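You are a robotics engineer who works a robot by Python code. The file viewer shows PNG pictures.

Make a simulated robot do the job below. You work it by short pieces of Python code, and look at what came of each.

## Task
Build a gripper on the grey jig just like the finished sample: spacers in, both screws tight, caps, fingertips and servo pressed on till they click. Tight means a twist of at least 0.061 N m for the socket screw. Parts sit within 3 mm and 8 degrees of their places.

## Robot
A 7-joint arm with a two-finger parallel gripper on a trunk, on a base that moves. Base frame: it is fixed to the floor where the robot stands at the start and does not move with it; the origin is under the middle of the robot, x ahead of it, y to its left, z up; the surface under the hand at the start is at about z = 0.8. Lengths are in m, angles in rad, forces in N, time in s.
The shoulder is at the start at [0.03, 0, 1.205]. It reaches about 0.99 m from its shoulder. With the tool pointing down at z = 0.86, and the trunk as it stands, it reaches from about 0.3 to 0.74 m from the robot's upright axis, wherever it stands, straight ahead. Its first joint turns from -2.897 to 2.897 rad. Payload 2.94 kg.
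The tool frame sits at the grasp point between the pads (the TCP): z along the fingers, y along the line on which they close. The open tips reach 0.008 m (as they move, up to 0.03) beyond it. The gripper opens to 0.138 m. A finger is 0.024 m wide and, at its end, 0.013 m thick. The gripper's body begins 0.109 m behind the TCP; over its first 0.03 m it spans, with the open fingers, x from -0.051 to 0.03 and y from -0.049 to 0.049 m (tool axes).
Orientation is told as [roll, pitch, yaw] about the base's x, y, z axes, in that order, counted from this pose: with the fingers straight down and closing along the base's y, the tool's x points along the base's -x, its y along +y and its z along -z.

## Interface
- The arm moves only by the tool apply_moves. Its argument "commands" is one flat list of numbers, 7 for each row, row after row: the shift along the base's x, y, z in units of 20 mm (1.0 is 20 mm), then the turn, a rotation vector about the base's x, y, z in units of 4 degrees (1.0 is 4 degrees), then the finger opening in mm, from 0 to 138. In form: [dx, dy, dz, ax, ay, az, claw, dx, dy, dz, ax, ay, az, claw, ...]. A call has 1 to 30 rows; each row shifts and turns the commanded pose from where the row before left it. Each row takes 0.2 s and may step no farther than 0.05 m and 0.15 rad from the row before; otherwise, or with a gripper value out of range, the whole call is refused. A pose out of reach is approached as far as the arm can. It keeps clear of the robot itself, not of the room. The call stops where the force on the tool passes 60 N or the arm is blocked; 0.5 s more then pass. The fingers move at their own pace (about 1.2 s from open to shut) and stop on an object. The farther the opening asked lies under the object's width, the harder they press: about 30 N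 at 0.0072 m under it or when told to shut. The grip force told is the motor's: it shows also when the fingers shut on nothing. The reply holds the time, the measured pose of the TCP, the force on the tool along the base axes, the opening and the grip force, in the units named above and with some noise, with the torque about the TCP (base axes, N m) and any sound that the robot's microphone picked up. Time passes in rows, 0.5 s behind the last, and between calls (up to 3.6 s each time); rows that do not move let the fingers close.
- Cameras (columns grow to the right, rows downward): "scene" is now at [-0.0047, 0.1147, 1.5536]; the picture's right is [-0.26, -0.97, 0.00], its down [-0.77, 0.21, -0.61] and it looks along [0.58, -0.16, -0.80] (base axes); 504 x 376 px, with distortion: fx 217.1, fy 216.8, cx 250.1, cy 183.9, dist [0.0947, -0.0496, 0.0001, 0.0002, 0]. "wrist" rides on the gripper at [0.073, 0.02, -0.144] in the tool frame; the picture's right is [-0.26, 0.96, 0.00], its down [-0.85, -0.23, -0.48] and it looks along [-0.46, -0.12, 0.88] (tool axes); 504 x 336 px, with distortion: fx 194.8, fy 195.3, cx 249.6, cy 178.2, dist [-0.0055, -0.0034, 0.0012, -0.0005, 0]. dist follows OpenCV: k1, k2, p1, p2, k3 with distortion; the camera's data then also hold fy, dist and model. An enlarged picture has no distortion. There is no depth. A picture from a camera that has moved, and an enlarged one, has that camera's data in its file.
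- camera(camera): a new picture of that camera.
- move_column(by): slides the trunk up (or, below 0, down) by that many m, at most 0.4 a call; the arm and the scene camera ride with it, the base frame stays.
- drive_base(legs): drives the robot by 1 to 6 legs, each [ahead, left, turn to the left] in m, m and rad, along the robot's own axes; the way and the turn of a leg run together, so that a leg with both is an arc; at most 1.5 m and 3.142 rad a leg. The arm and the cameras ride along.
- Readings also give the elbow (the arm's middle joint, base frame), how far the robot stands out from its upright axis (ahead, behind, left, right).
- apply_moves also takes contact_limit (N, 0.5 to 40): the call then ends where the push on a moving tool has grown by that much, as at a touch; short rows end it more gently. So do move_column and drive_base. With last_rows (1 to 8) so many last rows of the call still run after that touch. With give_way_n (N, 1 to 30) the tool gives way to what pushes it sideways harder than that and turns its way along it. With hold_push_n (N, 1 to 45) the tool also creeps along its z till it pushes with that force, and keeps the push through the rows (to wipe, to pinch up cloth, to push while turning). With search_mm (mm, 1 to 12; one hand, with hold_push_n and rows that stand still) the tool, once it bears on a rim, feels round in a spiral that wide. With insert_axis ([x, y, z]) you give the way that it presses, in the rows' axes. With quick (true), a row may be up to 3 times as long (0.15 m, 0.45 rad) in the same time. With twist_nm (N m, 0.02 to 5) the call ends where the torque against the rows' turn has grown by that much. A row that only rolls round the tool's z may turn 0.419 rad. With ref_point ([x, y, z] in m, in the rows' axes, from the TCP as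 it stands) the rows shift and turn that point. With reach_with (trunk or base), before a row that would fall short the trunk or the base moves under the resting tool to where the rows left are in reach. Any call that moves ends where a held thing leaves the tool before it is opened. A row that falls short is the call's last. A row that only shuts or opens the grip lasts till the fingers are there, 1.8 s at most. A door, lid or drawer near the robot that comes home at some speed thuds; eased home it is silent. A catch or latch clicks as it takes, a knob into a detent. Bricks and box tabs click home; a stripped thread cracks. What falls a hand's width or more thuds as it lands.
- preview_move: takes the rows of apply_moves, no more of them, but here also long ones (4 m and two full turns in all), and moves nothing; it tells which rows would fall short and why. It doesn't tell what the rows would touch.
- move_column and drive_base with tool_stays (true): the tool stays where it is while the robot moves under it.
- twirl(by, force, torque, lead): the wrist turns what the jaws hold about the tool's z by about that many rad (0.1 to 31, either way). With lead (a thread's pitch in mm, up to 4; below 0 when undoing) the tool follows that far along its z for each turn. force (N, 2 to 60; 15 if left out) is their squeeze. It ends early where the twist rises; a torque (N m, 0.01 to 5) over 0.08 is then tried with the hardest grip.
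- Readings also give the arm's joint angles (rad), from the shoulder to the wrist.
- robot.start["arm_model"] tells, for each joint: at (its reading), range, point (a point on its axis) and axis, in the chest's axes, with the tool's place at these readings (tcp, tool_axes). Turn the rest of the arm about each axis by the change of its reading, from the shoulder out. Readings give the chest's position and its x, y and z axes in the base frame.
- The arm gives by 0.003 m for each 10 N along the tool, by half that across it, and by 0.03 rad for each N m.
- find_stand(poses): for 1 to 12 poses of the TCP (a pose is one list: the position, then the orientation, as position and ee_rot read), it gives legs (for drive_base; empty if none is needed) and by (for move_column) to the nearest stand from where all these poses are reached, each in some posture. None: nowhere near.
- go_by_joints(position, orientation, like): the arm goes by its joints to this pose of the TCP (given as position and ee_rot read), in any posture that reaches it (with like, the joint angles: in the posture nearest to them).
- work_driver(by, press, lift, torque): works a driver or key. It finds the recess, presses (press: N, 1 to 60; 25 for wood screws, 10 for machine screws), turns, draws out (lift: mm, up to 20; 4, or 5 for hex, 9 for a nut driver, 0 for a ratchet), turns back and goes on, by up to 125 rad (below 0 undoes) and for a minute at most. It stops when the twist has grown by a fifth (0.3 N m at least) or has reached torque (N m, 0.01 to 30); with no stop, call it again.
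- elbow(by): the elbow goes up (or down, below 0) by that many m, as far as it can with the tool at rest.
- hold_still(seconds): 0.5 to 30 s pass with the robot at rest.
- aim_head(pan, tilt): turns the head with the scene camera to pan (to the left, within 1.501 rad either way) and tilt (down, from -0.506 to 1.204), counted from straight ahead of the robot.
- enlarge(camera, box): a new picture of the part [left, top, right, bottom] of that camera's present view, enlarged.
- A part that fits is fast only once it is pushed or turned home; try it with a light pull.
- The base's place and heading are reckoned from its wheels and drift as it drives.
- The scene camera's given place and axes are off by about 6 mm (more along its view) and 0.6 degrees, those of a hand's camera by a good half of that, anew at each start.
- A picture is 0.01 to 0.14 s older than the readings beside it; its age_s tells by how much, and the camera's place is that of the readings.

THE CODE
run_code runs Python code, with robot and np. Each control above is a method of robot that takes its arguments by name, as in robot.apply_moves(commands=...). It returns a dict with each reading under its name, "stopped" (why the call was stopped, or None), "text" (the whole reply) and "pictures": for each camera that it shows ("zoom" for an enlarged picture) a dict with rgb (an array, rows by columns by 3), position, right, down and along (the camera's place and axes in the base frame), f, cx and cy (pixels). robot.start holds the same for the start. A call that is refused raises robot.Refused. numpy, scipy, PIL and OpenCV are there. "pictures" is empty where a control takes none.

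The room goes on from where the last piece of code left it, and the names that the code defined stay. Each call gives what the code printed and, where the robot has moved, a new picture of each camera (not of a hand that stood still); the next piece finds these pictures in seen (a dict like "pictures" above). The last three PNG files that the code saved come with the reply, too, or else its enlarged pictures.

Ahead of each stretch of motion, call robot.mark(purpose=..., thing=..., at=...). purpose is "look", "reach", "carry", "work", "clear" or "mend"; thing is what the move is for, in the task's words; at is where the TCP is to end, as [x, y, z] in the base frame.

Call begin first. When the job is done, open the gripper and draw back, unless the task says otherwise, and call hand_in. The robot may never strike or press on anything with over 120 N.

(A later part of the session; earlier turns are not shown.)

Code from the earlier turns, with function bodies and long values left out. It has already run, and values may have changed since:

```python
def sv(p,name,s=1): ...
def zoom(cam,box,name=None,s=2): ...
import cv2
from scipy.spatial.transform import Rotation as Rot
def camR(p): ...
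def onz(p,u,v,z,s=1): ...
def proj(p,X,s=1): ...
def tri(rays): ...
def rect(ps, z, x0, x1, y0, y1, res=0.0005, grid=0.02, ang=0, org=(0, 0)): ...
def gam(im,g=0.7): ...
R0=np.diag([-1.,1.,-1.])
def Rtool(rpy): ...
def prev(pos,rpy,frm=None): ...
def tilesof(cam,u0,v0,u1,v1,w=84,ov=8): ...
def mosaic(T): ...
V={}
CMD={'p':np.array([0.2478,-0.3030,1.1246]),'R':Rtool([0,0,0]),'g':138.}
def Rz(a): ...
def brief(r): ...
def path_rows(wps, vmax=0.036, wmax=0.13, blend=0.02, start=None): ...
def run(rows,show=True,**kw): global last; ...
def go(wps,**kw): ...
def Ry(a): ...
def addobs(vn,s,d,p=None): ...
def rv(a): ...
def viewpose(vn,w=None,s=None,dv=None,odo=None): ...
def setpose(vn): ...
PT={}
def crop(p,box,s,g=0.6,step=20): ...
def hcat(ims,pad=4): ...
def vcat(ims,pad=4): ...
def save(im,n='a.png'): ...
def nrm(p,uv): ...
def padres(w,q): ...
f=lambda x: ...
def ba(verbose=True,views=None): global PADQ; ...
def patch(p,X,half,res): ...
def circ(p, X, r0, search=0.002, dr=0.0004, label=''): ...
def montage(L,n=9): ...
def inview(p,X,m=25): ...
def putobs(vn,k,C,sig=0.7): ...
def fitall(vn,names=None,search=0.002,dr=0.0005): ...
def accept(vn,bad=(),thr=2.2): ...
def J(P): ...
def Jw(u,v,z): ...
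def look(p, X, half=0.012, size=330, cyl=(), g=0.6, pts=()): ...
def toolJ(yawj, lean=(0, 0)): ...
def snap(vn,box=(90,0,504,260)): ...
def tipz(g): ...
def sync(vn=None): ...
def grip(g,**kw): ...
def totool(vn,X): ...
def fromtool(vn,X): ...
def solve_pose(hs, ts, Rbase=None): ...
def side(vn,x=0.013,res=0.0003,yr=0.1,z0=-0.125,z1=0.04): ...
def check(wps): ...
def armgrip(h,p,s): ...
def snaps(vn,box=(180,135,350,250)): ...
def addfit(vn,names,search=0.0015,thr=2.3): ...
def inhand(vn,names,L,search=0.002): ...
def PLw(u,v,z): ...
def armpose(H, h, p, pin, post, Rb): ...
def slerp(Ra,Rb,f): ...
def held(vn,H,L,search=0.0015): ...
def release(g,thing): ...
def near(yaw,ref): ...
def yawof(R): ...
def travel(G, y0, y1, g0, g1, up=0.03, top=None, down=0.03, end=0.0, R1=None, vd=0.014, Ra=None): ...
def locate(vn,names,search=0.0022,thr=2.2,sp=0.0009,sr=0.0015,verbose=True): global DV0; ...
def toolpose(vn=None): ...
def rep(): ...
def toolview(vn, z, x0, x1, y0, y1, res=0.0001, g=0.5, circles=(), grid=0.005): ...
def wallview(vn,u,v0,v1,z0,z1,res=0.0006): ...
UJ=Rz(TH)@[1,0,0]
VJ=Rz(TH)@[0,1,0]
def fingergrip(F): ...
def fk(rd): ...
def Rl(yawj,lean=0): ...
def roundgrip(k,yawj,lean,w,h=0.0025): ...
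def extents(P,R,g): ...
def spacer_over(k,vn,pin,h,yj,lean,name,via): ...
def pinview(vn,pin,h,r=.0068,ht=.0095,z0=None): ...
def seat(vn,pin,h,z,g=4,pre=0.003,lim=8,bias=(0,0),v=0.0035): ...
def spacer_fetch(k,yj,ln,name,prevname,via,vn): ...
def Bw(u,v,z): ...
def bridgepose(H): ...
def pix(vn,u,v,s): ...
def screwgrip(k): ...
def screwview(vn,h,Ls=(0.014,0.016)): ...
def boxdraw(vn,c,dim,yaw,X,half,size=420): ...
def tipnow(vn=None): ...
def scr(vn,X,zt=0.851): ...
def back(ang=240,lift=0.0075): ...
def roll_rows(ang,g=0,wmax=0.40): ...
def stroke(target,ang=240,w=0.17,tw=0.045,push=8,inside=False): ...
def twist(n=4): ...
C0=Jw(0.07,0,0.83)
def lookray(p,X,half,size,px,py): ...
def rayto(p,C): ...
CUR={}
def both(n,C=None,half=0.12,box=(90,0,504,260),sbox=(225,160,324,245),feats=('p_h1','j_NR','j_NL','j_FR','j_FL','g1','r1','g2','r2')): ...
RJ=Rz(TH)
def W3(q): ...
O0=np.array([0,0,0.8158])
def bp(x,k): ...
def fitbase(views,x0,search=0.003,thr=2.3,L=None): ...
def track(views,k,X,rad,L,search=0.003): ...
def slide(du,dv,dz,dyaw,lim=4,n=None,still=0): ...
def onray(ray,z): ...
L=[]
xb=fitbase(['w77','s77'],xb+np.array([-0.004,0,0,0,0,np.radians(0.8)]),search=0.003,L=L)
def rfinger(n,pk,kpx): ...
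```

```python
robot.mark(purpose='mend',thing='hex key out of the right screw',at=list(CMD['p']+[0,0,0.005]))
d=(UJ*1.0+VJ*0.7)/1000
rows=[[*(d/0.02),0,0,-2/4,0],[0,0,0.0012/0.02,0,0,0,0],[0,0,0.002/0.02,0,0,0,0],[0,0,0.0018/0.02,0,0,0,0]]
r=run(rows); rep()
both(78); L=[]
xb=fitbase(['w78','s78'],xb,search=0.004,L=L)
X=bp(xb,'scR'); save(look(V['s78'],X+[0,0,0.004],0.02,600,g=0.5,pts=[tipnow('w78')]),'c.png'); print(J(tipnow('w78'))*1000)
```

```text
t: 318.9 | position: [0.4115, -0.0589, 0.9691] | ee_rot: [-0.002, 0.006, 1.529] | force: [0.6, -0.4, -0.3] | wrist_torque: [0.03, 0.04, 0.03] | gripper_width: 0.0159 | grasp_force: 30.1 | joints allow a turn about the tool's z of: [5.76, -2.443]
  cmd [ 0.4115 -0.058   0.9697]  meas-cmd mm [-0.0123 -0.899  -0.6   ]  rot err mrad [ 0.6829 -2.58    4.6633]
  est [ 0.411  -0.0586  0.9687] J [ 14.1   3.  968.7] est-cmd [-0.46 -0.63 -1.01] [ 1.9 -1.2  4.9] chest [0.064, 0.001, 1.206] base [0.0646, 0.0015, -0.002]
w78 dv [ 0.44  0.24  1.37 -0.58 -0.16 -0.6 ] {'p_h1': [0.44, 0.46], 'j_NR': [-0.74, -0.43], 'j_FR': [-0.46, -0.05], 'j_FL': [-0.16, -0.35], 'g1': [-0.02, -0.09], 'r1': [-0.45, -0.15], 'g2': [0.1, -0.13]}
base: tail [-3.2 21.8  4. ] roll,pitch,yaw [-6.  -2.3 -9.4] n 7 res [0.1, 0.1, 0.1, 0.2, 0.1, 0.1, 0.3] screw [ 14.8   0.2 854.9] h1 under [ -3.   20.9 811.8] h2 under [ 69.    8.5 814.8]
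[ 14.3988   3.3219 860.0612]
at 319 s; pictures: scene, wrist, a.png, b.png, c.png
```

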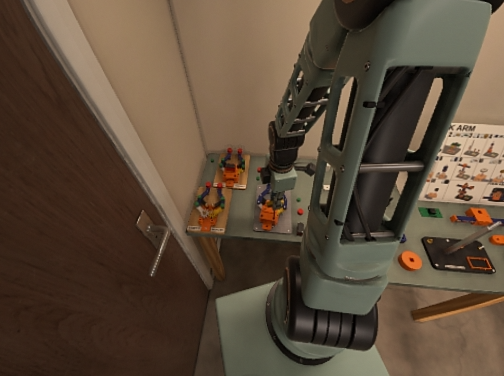

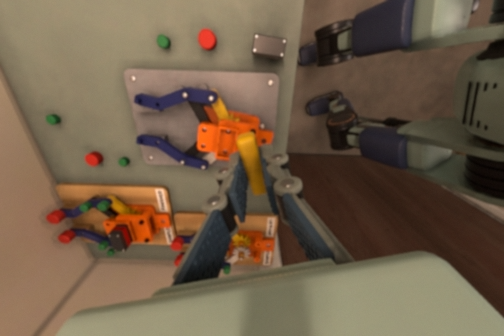

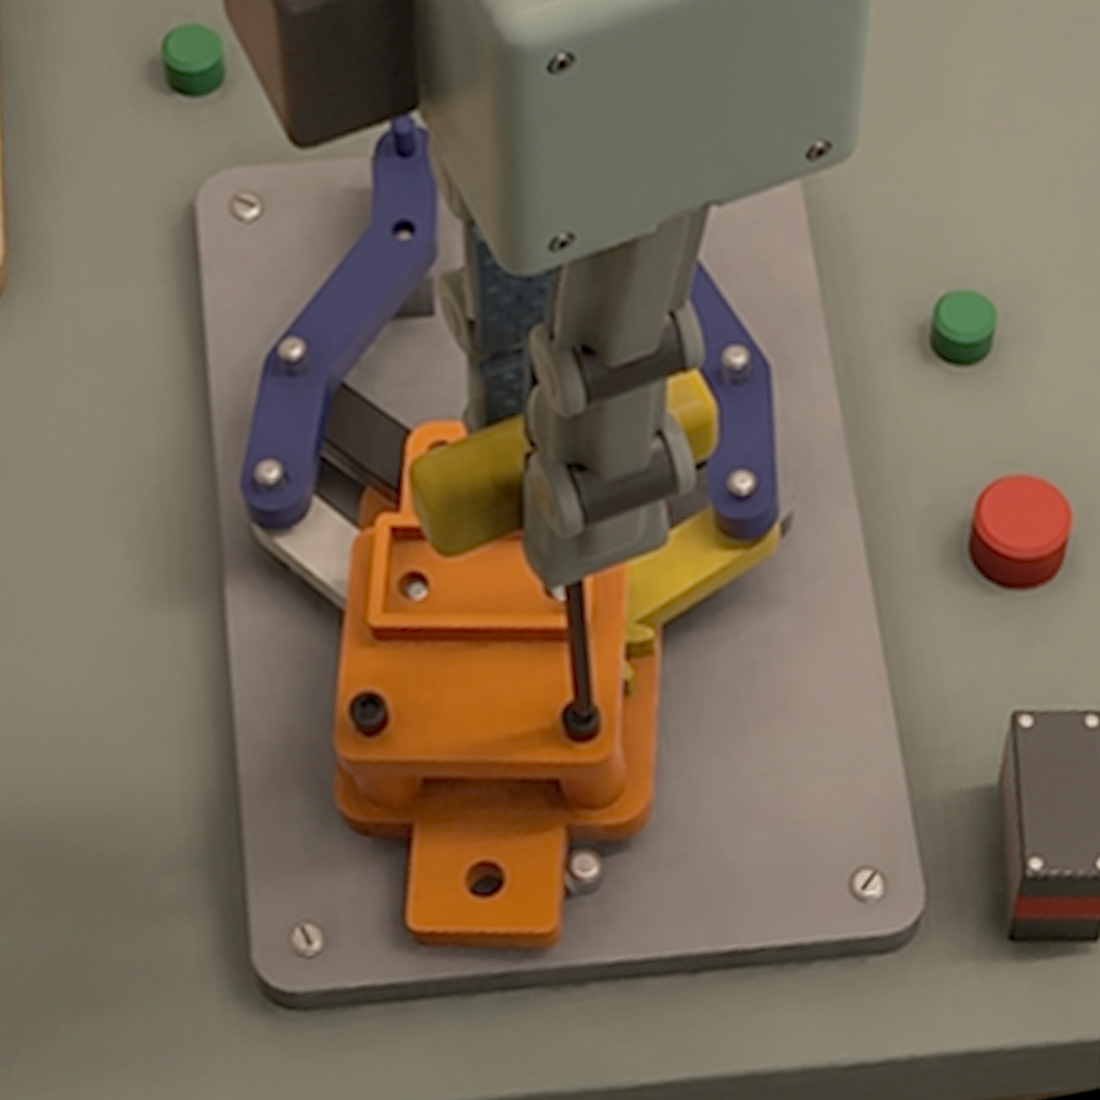

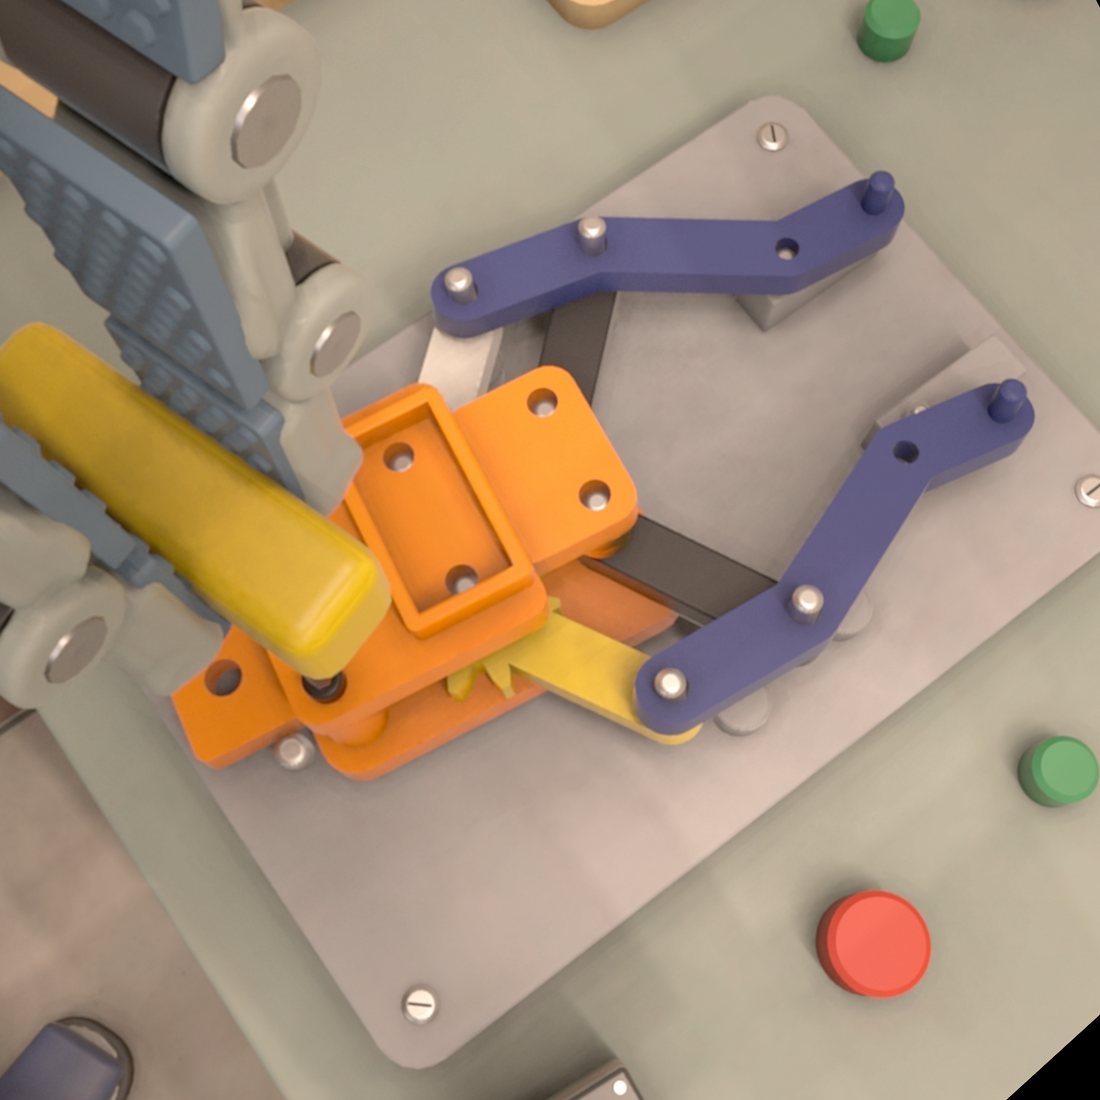

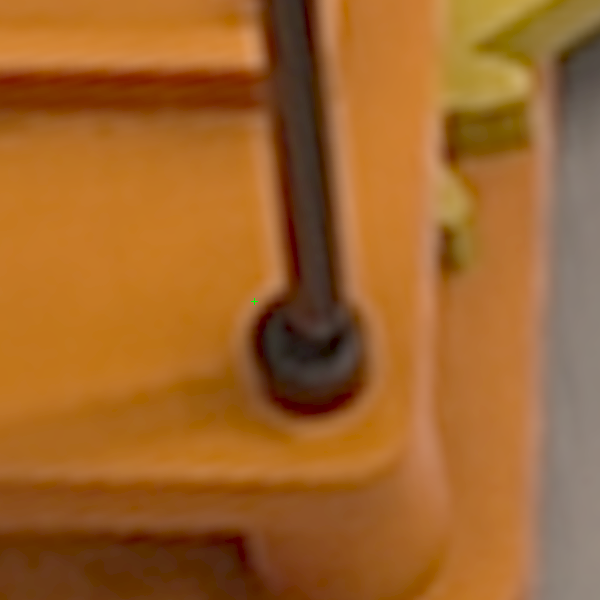

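```python
def keyaxis(n):
    w,s='w%d'%n,'s%d'%n; p=V[s]; out=[]
    xs=np.arange(-0.008,0.012,0.0001)
    for z in np.arange(0.060,0.106,0.005):
        uv=proj(p,fromtool(w,np.stack([xs,0*xs,z+0*xs],-1))).astype(np.float32); im=cv2.remap(p['rgb'],uv[None,:,0],uv[None,:,1],cv2.INTER_CUBIC)[0].astype(float)
        rr=im[:,0]; thr=(np.median(rr)+rr.min())/2; m=rr<thr; i=np.argmin(cv2.GaussianBlur(rr[None],(0,0),8)[0]); a=b=i
        while a>0 and m[a-1]: a-=1
        while b<len(m)-1 and m[b+1]: b+=1
        out.append((z,(xs[a]+xs[b])/2,xs[b]-xs[a]))
    out=np.array(out); print((out*1000).round(2)); return out
o=keyaxis(78)
ok=o[:,2]<0.0045; k,b=np.polyfit(o[ok,0],o[ok,1],1); print('slope deg',np.degrees(k),'x at 110',1000*(k*0.11+b),'x at 16',1000*(k*0.016+b))
save(hcat([toolview('w64',0.0083,-0.04,0.04,-0.02,0.02),toolview('w78',0.0083,-0.04,0.04,-0.02,0.02)],2),'a.png')
Xt=fromtool('w78',[k*0.11+b,0,0.11]); save(look(V['s78'],Xt,0.012,600,g=0.45,cyl=[(*Xt[:2],Xt[2],Xt[2]+0.01,0.00173)]),'b.png')
```

```text
[[ 60.    -3.     1.6 ]
 [ 65.     1.7    4.  ]
 [ 70.     1.9    4.2 ]
 [ 75.     2.2    4.  ]
 [ 80.     2.45   3.1 ]
 [ 85.     2.45   4.3 ]
 [ 90.     2.9    4.  ]
 [ 95.     3.15   4.1 ]
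 [100.     3.4    4.  ]
 [105.     3.6    4.  ]]
slope deg 5.5316470766266335 x at 110 4.729999999999914 x at 16 -4.345272727272745
at 319 s; pictures: a.png, b.png
```

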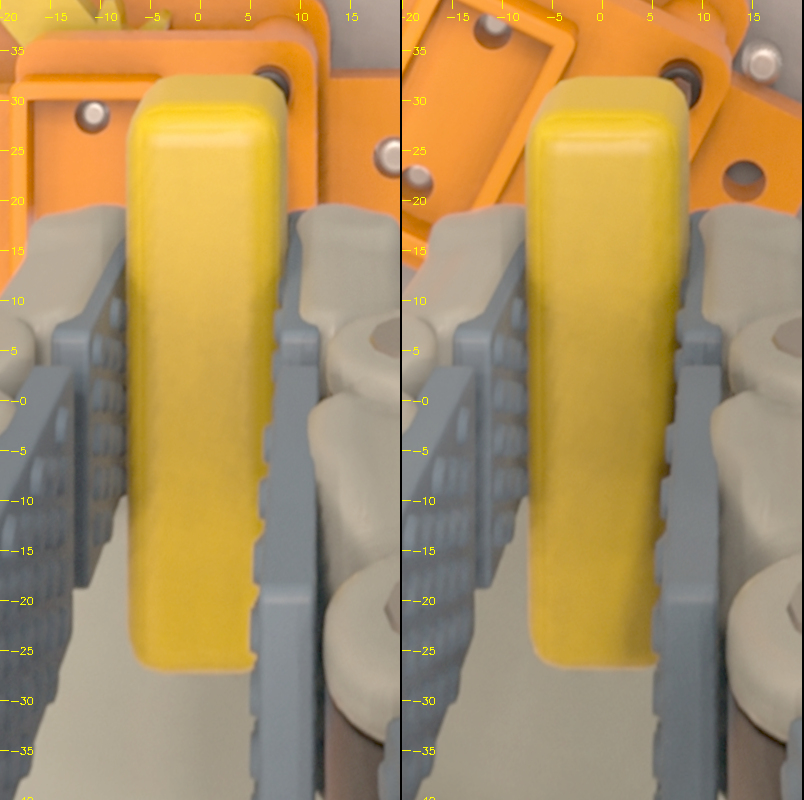

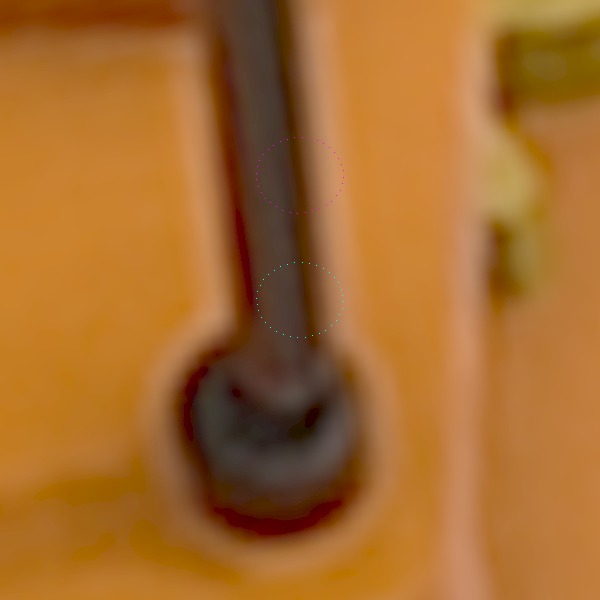

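```python
tipT=np.array([0.0037,0.0004,0.1105]); Rk2=Rl(90,2.7)
H=PT['key_h']+[0,0,0.007]-Rk2@tipT
sync('w78'); p0=CMD['p'].copy(); Ra=CMD['R'].copy()
def mid(f,z): q=p0+f*(H-p0); q[2]=z; return q
W=[(p0+[0,0,0.012],Ra,0,0.010),(mid(0.08,0.992),slerp(Ra,Rk2,0.15),0,0.026),(mid(0.5,0.99),slerp(Ra,Rk2,0.7),0),(mid(0.92,0.968),Rk2,0),(H,Rk2,0,0.014)]
check(W); print(extents(H,Rk2,0))
robot.mark(purpose='mend',thing='hex key back into its holder',at=list(H-[0,0,0.038]))
r=go(W); rep()
snap('w79'); L=locate('w79',['j_FR','j_NR','j_FL','g1','r1','g3','g2','r2','key_h'])
X=tipnow('w79'); print(J(X)*1000)
save(look(V['w79'],X,0.025,800,g=0.7,pts=[X],cyl=[(*PT['key_h'][:2],0.8353,0.8353,0.00285)]),'a.png'); save(montage(L),'b.png')
```

```text
16 rows: every row is in reach
[ 0.3797 -0.1864]
t: 322.4 | position: [0.6294, -0.3854, 0.9516] | ee_rot: [0.001, -0.043, 1.222] | force: [-0.6, -0.5, -0.9] | wrist_torque: [-0.01, -0.03, -0.04] | gripper_width: 0.0159 | grasp_force: 30.0 | joints allow a turn about the tool's z of: [5.236, -1.396]
  cmd [ 0.6273 -0.3856  0.9529]  meas-cmd mm [ 2.1462  0.239  -1.2835]  rot err mrad [-3.5398  2.3398 -4.7513]
  est [ 0.6281 -0.3855  0.9516] J [ 328.7 -231.5  951.6] est-cmd [ 0.87  0.12 -1.29] [-0.9  1.9 -0.8] chest [0.0646, 0.0004, 1.2061] base [0.0646, 0.0015, -0.002]
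w79 dv [ 0.5   0.3   0.25 -0.21 -1.31 -0.36] {'j_FR': [-0.07, 0.36], 'j_NR': [-0.68, -0.35], 'g1': [0.6, -0.12], 'r1': [0.45, 0.01], 'g3': [-0.32, 0.23]}
[ 328.4247 -229.9144  841.2965]
at 322 s; pictures: scene, wrist, a.png, b.png
```

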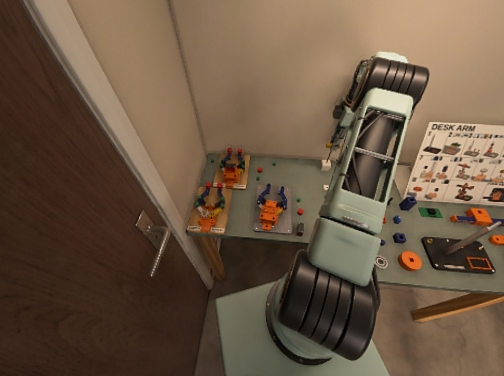

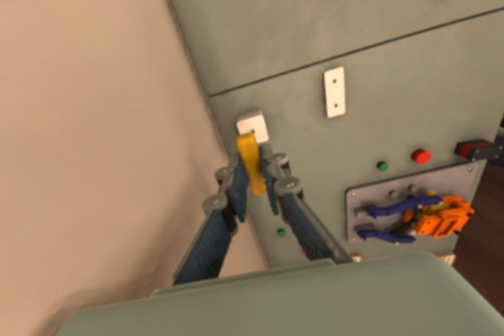

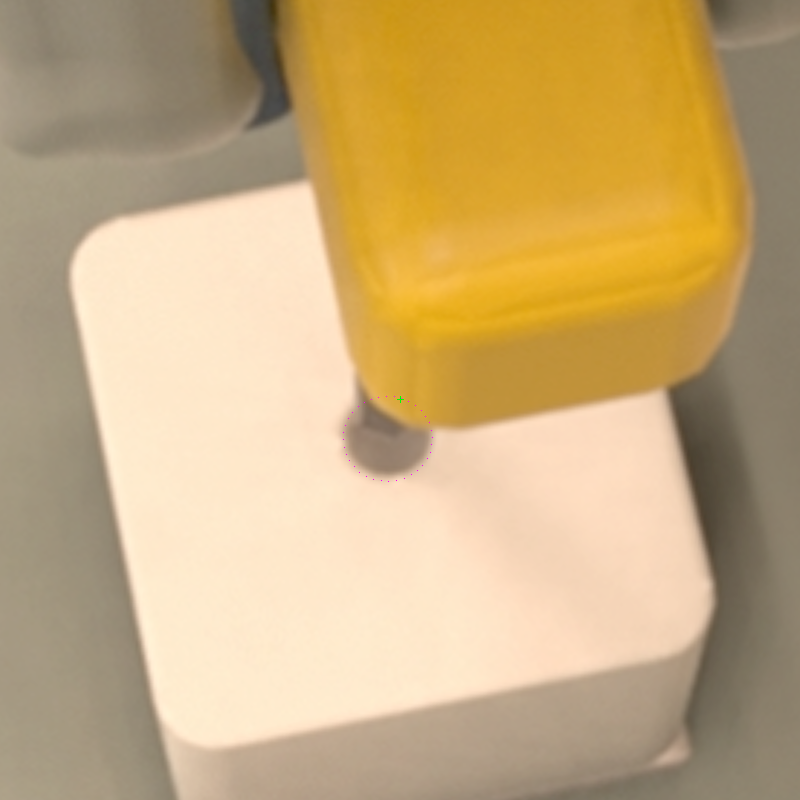

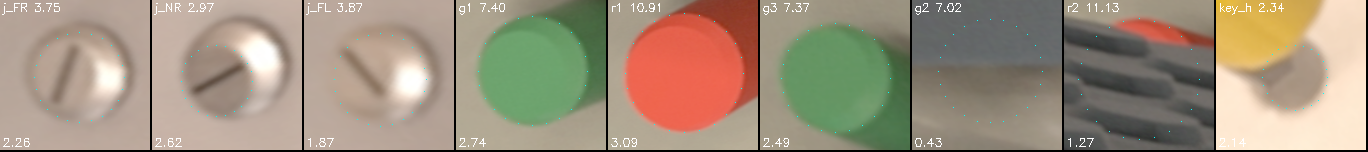

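```python
Pt=CMD['p']+[0,0,0.8053-0.8413]
r=go([(CMD['p']+[0,0,-0.009],Rk2,0,0.004),(Pt,Rk2,0,0.005)],contact_limit=4); rep(); print(J(tipnow())*1000)
```

```text
t: 324.7 | position: [0.6279, -0.3858, 0.9161] | ee_rot: [0.001, -0.043, 1.222] | force: [-0.2, 0.0, -1.3] | wrist_torque: [-0.01, 0.02, -0.02] | gripper_width: 0.0159 | grasp_force: 30.2 | joints allow a turn about the tool's z of: [5.236, -1.396]
  cmd [ 0.6273 -0.3856  0.9169]  meas-cmd mm [ 0.6462 -0.161  -0.7835]  rot err mrad [-3.5398  2.3398 -4.7513]
  est [ 0.6284 -0.3855  0.9155] J [ 328.9 -231.4  915.5] est-cmd [ 1.11  0.17 -1.38] [-1.4  1.  -1.8] chest [0.0646, 0.0004, 1.2061] base [0.0646, 0.0015, -0.002]
[ 328.4628 -230.0552  804.9468]
at 325 s; pictures: scene, wrist
```

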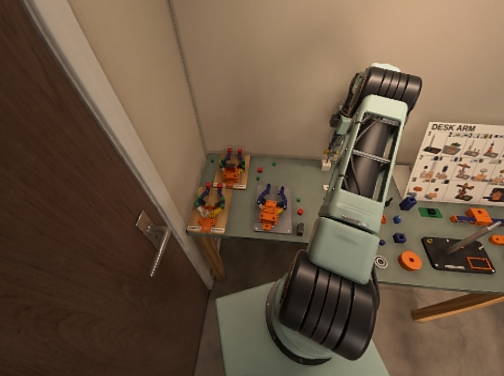

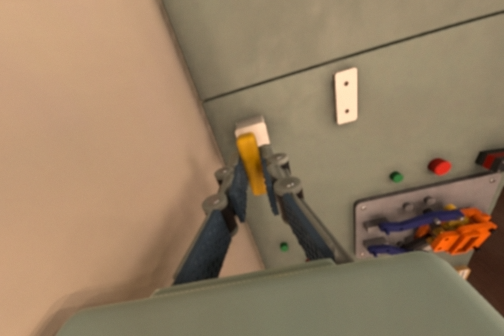

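```python
snaps('s80',(225,160,324,245)); xb2=fitbase(['s80','w78'],xb,search=0.002)
GL=np.array([0.042,0.0,0.863])
def handpose(x,GLp=None,Rloc=None):
    Ra=RJ@Rot.from_euler('xyz',x[3:]).as_matrix()
    return bp(x,GL if GLp is None else GLp), Ra@(R0 if Rloc is None else Rloc)
G,Rg=handpose(xb)
print(J(G)*1000, Rot.from_matrix(Rg@R0.T).as_euler('xyz',degrees=True))
robot.mark(purpose='mend',thing='bridge of the shifted assembly',at=list(G))
grip(25,show=False)
p0=CMD['p'].copy(); Ra=CMD['R'].copy(); Hv=G-Rg[:,2]*0.024
def mid(f,z): q=p0+f*(Hv-p0); q[2]=z; return q
W=[(p0+[0,0,0.032],Ra,25,0.016),(mid(0.2,0.955),Ra,28),(mid(0.55,0.945),slerp(Ra,Rg,0.55),50),(mid(0.92,0.912),Rg,68),(Hv,Rg,68,0.016)]
check(W)
r=go(W); rep()
snap('w81',(60,0,504,280)); L=locate('w81',['p_h1','j_NR','j_NL','j_FR','j_FL','g1','r1','g2','r2'][1:])
xb=fitbase(['w81','s80'],xb,search=0.002,L=L)
save(gam(cv2.resize(V['w81']['rgb'],None,fx=0.5,fy=0.5,interpolation=cv2.INTER_AREA),0.7),'a.png'); save(montage(L,10),'b.png')
```

```text
base: tail [-3.2 21.8  3.8] roll,pitch,yaw [-5.9 -2.6 -9.5] n 10 res [0.1, 0.3, 0.3, 0.1, 0.1, 0.1, 0.1, 0.2, 0.2, 0.2] screw [ 14.6   0.2 854.9] h1 under [ -2.9  20.9 811.7] h2 under [ 69.1   8.5 815. ]
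[ 37.1278  20.0621 868.3458] [ -5.9845  -2.2923 -29.1417]
22 rows: every row is in reach
t: 330.1 | position: [0.4393, -0.0477, 0.8929] | ee_rot: [-0.106, -0.038, -0.515] | force: [0.5, -0.3, 0.4] | wrist_torque: [-0.05, 0.01, -0.01] | gripper_width: 0.0685 | grasp_force: 0.0 | joints allow a turn about the tool's z of: [3.665, -4.538]
  cmd [ 0.4389 -0.0477  0.8922]  meas-cmd mm [0.438  0.0055 0.7041]  rot err mrad [-0.3685  2.5097 -6.4412]
  est [ 0.4394 -0.0477  0.8917] J [ 37.1  22.9 891.7] est-cmd [ 0.5   0.02 -0.48] [ 0.3  2.6 -7.8] chest [0.0646, 0.0005, 1.2057] base [0.0646, 0.0015, -0.002]
w81 dv [ 0.81  0.12  0.01 -0.03 -0.09  0.09] {'j_NR': [0.04, 0.06]}
base: tail [-2.5 21.6  2.5] roll,pitch,yaw [-5.9 -3.2 -9.5] n 10 res [0.1, 0.1, 0.2, 0.1, 0.0, 0.1, 0.3, 0.2, 0.0, 0.1] screw [ 15.    0.1 853.8] h1 under [ -2.2  20.7 810.3] h2 under [ 69.8   8.3 814.4]
at 330 s; pictures: scene, wrist, a.png, b.png
```

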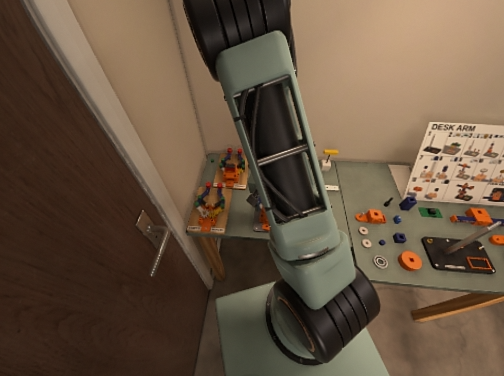

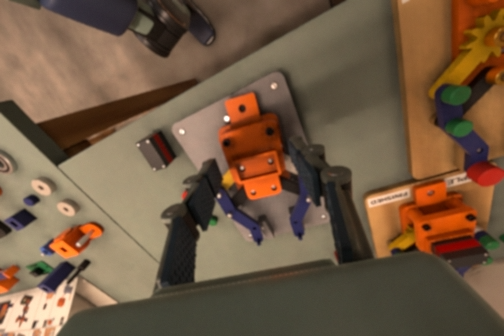

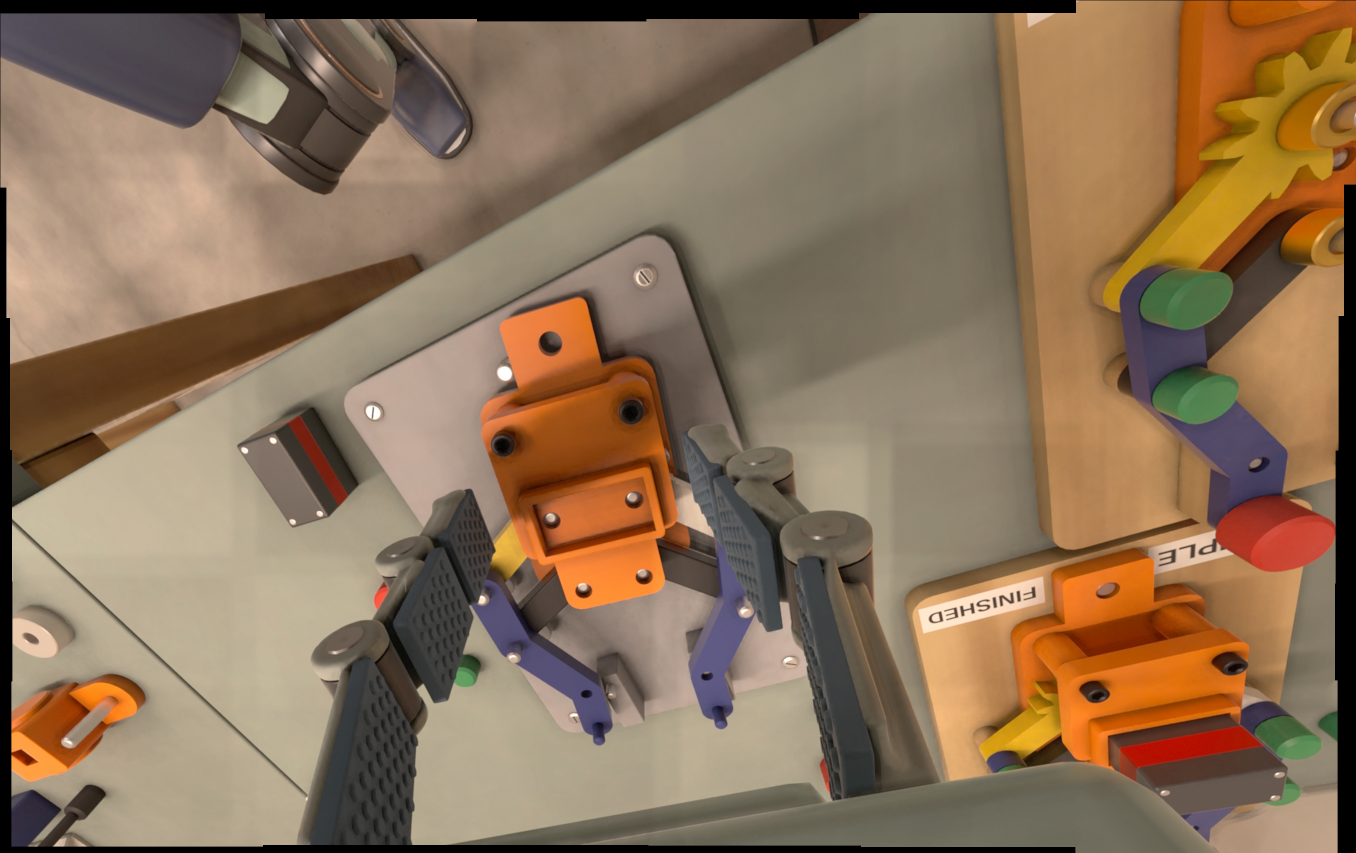

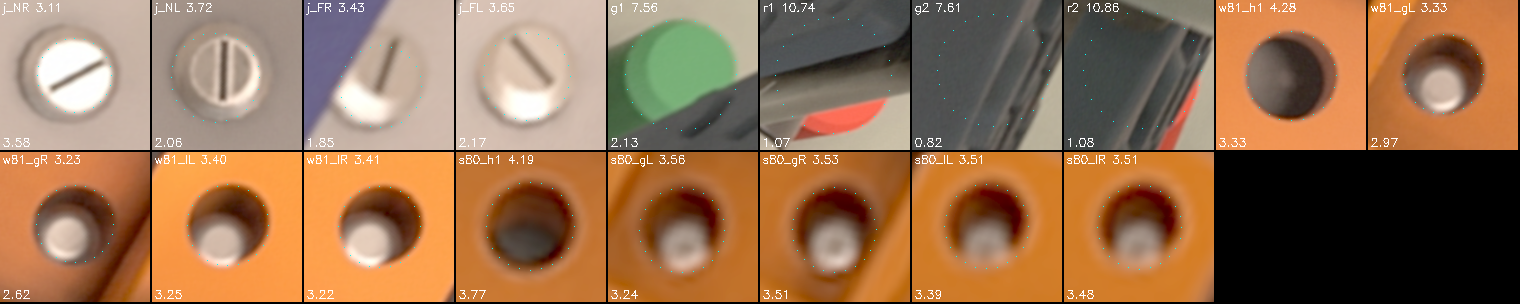

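```python
print(totool('w81',bp(xb,[0.042,0,0.840]))*1000)
xg=0.5*(xb+xb2); G,Rg=handpose(xg); sync('w81')
r=go([(G,Rg,68,0.008)],contact_limit=6); rep()
if not r['stopped']:
    r=grip(52); rep()
snap('w82',(100,20,420,280)); L=locate('w82',['j_NR','j_NL','j_FR','j_FL','g1'],thr=2.0)
xb=fitbase(['w82'],xg,search=0.002,L=L)
save(gam(cv2.resize(V['w82']['rgb'],None,fx=0.65,fy=0.65,interpolation=cv2.INTER_AREA),0.7),'a.png'); save(montage(L,10),'b.png')
```

```text
[ 0.3165 -0.3566 47.4214]
t: 331.7 | position: [0.4392, -0.0508, 0.8679] | ee_rot: [-0.105, -0.055, -0.508] | force: [0.1, -0.3, -0.5] | wrist_torque: [0.01, 0.03, -0.02] | gripper_width: 0.0685 | grasp_force: 0.0 | joints allow a turn about the tool's z of: [3.665, -4.538]
  cmd [ 0.4384 -0.0504  0.8679]  meas-cmd mm [ 0.8404 -0.3783 -0.0421]  rot err mrad [-4.1473 -3.2295  1.789 ]
  est [ 0.4393 -0.0514  0.8672] J [ 38.2  19.4 867.2] est-cmd [ 0.93 -0.94 -0.72] [-1.8 -4.4  2.1] chest [0.0645, 0.0004, 1.2057] base [0.0645, 0.0015, -0.002]
t: 332.5 | position: [0.4391, -0.0496, 0.8679] | ee_rot: [-0.105, -0.055, -0.508] | force: [1.2, -0.2, 0.9] | mean force: [-0.08, -0.02, 0.38] | wrist_torque: [0.01, 0.05, 0.02] | gripper_width: 0.0589 | grasp_force: 23.0 | joints allow a turn about the tool's z of: [3.665, -4.538]
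  cmd [ 0.4384 -0.0504  0.8679]  meas-cmd mm [ 0.7404  0.8217 -0.0421]  rot err mrad [-4.1473 -3.2295  1.789 ]
  est [ 0.4389 -0.0504  0.8672] J [ 37.6  20.1 867.2] est-cmd [ 0.54 -0.02 -0.75] [-0.9 -2.9  1.9] chest [0.0646, 0.0005, 1.2057] base [0.0646, 0.0015, -0.002]
w82 dv [ 0.38 -0.12  0.06 -0.08  0.07  0.02] {'j_NR': [-0.07, 0.03]}
base: tail [-2.2 22.1  2.1] roll,pitch,yaw [-5.1 -3.4 -9.8] n 5 res [0.1, 0.1, 0.1, 0.1, 0.1] screw [ 15.   -0.  853.2] h1 under [ -1.8  21.3 809.9] h2 under [ 70.1   8.5 814.3]
at 333 s; pictures: scene, wrist, a.png, b.png
```

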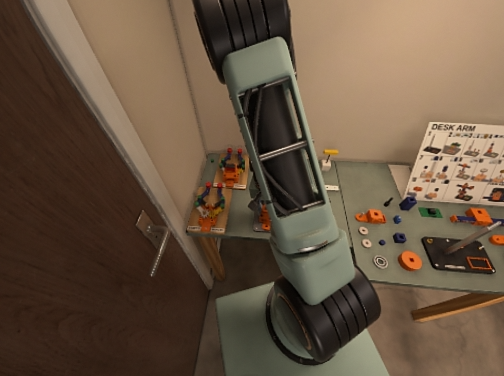

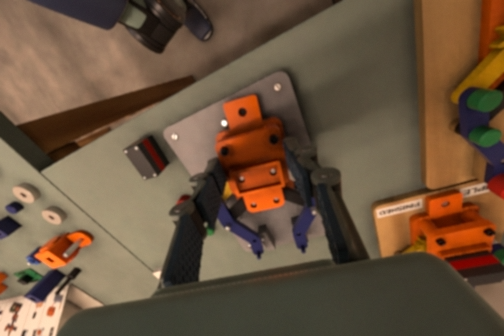

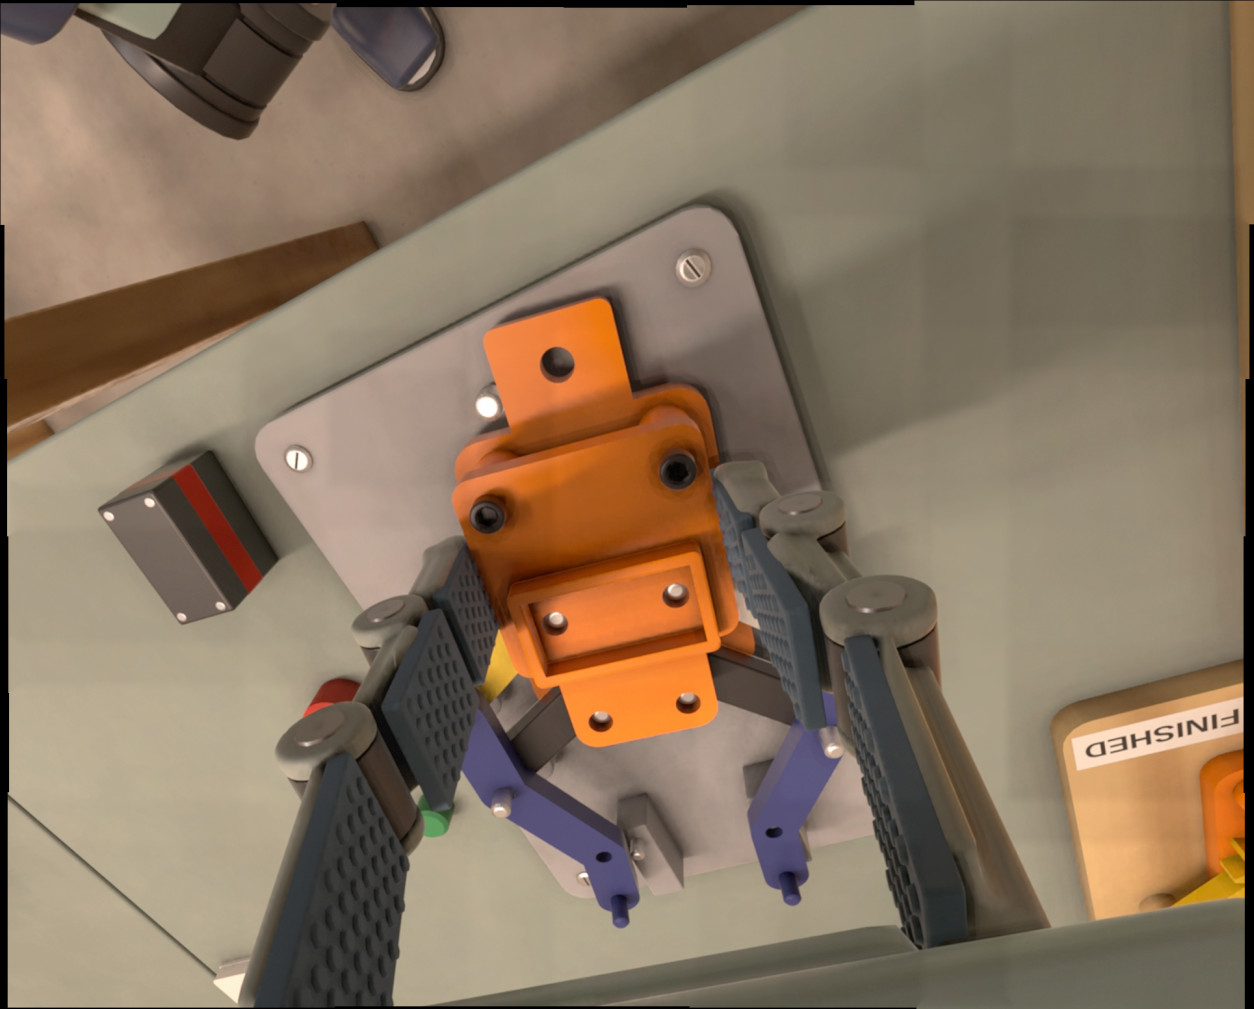

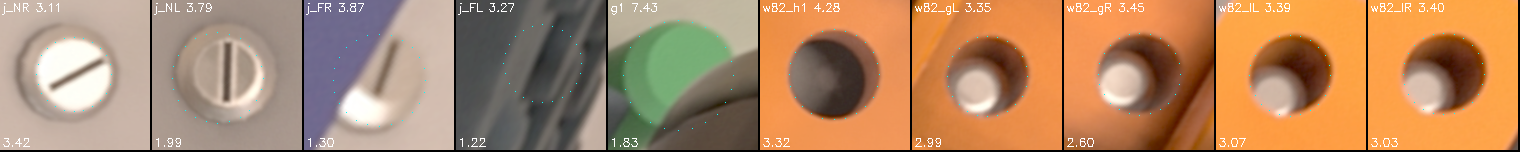

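```python
def setgrasp(vn,x):
    global GLp,Rloc
    t,R=toolpose(vn); Ra=RJ@Rot.from_euler('xyz',x[3:]).as_matrix()
    Rloc=Ra.T@R; GLp=O0+Ra.T@(t-bp(x,O0)); print('TCP local',(GLp*1000).round(1),Rot.from_matrix(Rloc@R0.T).as_euler('xyz',degrees=True).round(1))
def X6(u,v,z,ro,pi,ya): return np.r_[np.array([u,v,z])/1000,np.radians([ro,pi,ya])]
def toposes(xs,step=0.004,lim=6,g=52):
    W=[handpose(x,GLp,Rloc)+(g,step) for x in xs]
    r=go(W,contact_limit=lim,wmax=0.03); print('F in J',(RJ.T@np.array(r['force'])).round(1)); return r
xb[3]=np.radians(-5.6); setgrasp('w82',xb); sync('w82')
x1=X6(-2.2,21.0,8.3,-9,-1.2,-9.6)
r=toposes([x1]); rep()
def wview(n,x,feats=('j_NR','j_NL','j_FR','j_FL'),search=0.003):
    vn='w%d'%n; snap(vn,(100,20,420,280)); L=locate(vn,list(feats),thr=1.9)
    y=fitbase([vn],x,search=search,L=L)
    save(gam(cv2.resize(V[vn]['rgb'],None,fx=0.65,fy=0.65,interpolation=cv2.INTER_AREA),0.7),'a.png'); save(montage(L,10),'b.png')
    save(hcat([look(V[vn],PT['j_kR']+[0,0,0.003],0.024,600,g=0.6),look(V[vn],PT['j_kL']+[0,0,0.003],0.024,600,g=0.6)],2),'c.png')
    return y
xb=wview(83,x1)
```

```text
TCP local [ 42.3  -0.1 863. ] [-0.2  0.3  0.4]
t: 333.6 | position: [0.4412, -0.0503, 0.8721] | ee_rot: [-0.158, -0.011, -0.506] | force: [0.1, 0.1, -2.1] | wrist_torque: [0.07, 0.01, -0.01] | gripper_width: 0.0589 | grasp_force: 23.4 | joints allow a turn about the tool's z of: [3.665, -4.538]
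  cmd [ 0.4414 -0.0501  0.8716]  meas-cmd mm [-0.1548 -0.1914  0.5099]  rot err mrad [ 4.5165  0.8223 -0.3641]
F in J [ 0.1  0.1 -2.1]
  est [ 0.4418 -0.0504  0.8714] J [ 40.3  21.1 871.4] est-cmd [ 0.42 -0.34 -0.16] [ 5.1  1.  -1.1] chest [0.0647, 0.0006, 1.2057] base [0.0646, 0.0015, -0.002]
w83 dv [ 0.62  0.32  0.16 -0.05  0.09 -0.13] {'j_NR': [-0.2, 0.07], 'j_NL': [0.25, -0.03]}
base: tail [-2.2 21.5  8.9] roll,pitch,yaw [-8.2 -1.1 -9.5] n 5 res [0.1, 0.1, 0.1, 0.0, 0.1] screw [ 16.7   1.1 860.2] h1 under [ -2.2  20.3 816.8] h2 under [ 69.9   7.8 818.3]
at 334 s; pictures: scene, wrist, a.png, b.png, c.png
```

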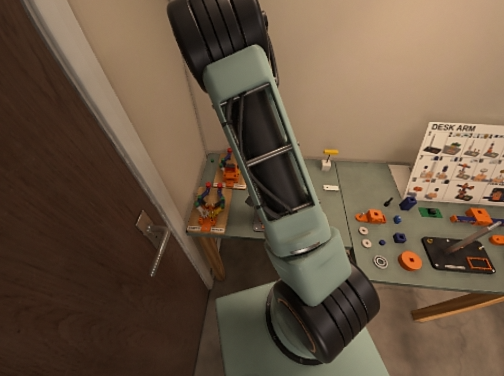

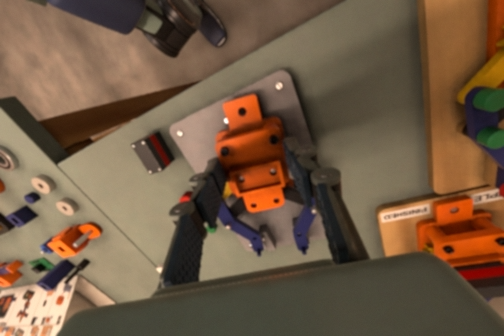

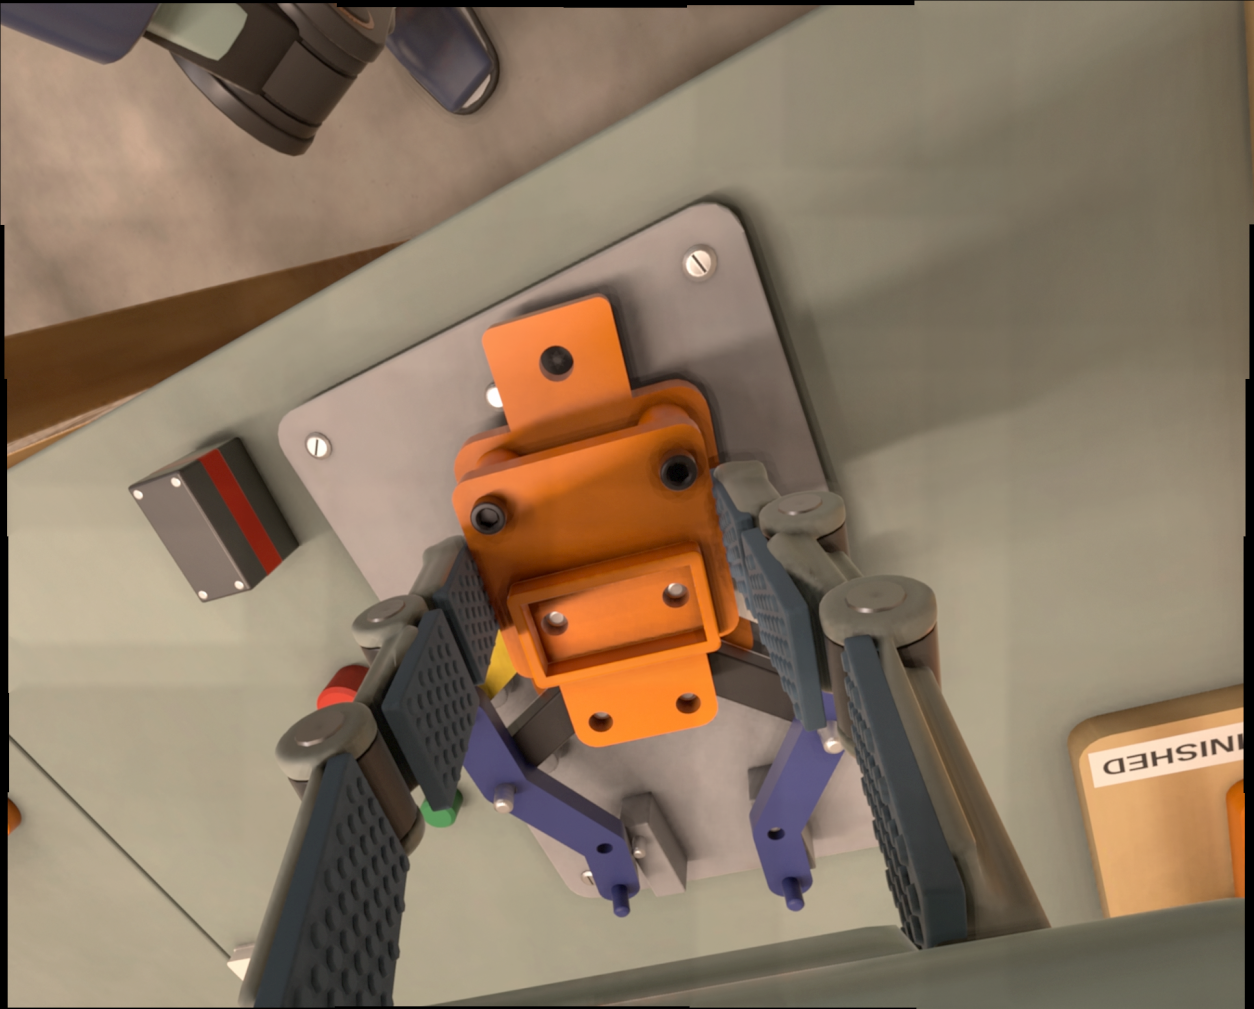

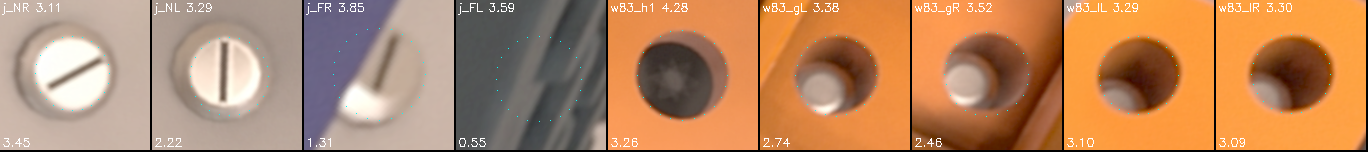

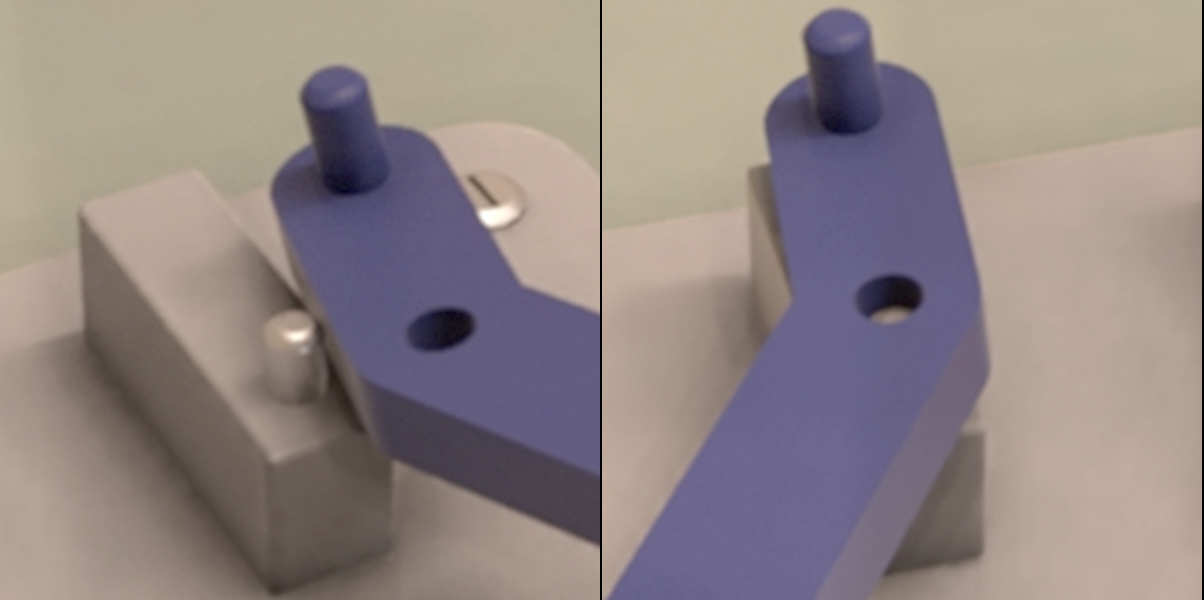

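```python
def pxray(vn,px,py,s=0.65):
    p=V[vn]; d=np.array([((px+.5)/s-.5-p['cx'])/p['f'],((py+.5)/s-.5-p['cy'])/p['f'],1.]); d=d@camR(p); return p['position'],d/np.linalg.norm(d)
def fingerest(vn,x,apx,kpx,side):
    sg=-1 if side=='R' else 1
    piv=bp(x,[0.0882,0.0121*sg-0.0005,0.839]); ra=pxray(vn,*apx); rk=pxray(vn,*kpx); Ll=np.linalg.norm((PT['a_'+side]-PT['p_l'+side])[:2])
    zs=np.arange(0.82,0.87,0.0001); A=np.array([onray(ra,z) for z in zs]); i=np.argmin(abs(np.linalg.norm(A-piv,axis=1)-Ll)); a=A[i]
    ax=RJ@Rot.from_euler('xyz',x[3:]+[0,0.08,0]).as_matrix()[:,2]; a0=a-0.008*ax
    K=np.array([onray(rk,z) for z in zs]); j=np.argmin(abs(np.linalg.norm(K-a0,axis=1)-0.0444))
    print(side,'a',(J(a)*1000).round(1),'hole',(J(K[j])*1000).round(1)); return K[j]
fingerest('w82',X6(-2.2,22.1,2.2,-5.6,-3.4,-9.8),(501,810),(604,857),'R'); fingerest('w82',X6(-2.2,22.1,2.2,-5.6,-3.4,-9.8),(834,749),(773,833),'L')
fingerest('w83',xb,(504,805),(604,849),'R'); fingerest('w83',xb,(833,744),(776,834),'L')
for vn,px in (('w82',(773,833)),('w83',(776,834))):
    ra=pxray(vn,*px); zs=np.arange(0.82,0.87,0.0001); A=np.array([onray(ra,z) for z in zs]); i=np.argmin(np.linalg.norm((A-PT['j_kL'])[:,:2],axis=1)); print('left hole if on pin',(J(A[i])*1000).round(1))
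```

```text
R a [101.3 -44.2 851.3] hole [142.8 -30.1 840.1]
L a [120.   51.9 842.8] hole [154.8  24.  835.9]
R a [103.7 -43.2 853.1] hole [144.6 -30.7 837.5]
L a [120.6  52.3 840.3] hole [155.6  24.9 835.1]
left hole if on pin [156.   23.8 834.9]
left hole if on pin [156.2  24.8 834.5]
at 334 s; pictures: none, as the robot has not moved
```

```python
x1b=X6(-2.2,19.5,8.5,-11,-1.9,-9.0); x2=X6(0,-0.8,8.5,-11,-1.9,0)
r=toposes([x1b,x2],lim=5); rep()
xb=wview(84,x2)
```

```text
t: 335.8 | position: [0.4396, -0.0626, 0.8736] | ee_rot: [-0.197, -0.023, -0.34] | force: [0.1, -0.7, -1.5] | wrist_torque: [0.01, -0.01, -0.08] | gripper_width: 0.0589 | grasp_force: 23.0 | joints allow a turn about the tool's z of: [3.84, -4.363]
  cmd [ 0.4378 -0.0629  0.872 ]  meas-cmd mm [1.7558 0.2564 1.5902]  rot err mrad [ 0.5233  2.9129 -1.7238]
F in J [ 0.3 -0.6 -1.5]
  est [ 0.4383 -0.0631  0.8725] J [ 41.3   8.  872.5] est-cmd [ 0.5  -0.25  0.53] [-0.4  3.  -0.6] chest [0.0646, 0.0003, 1.2057] base [0.0646, 0.0014, -0.002]
w84 dv [ 0.52 -0.09 -0.16  0.05 -0.1  -0.26] {'j_NR': [0.14, -0.24], 'j_NL': [-0.17, 0.19]}
base: tail [ 0.3 -0.9  9.1] roll,pitch,yaw [-10.6  -2.   -0.1] n 5 res [0.1, 0.2, 0.3, 0.0, 0.1] screw [ 21.7 -16.4 861.3] h1 under [  0.6  -2.4 817. ] h2 under [ 73.7  -2.9 819.6]
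at 336 s; pictures: scene, wrist, a.png, b.png, c.png
```

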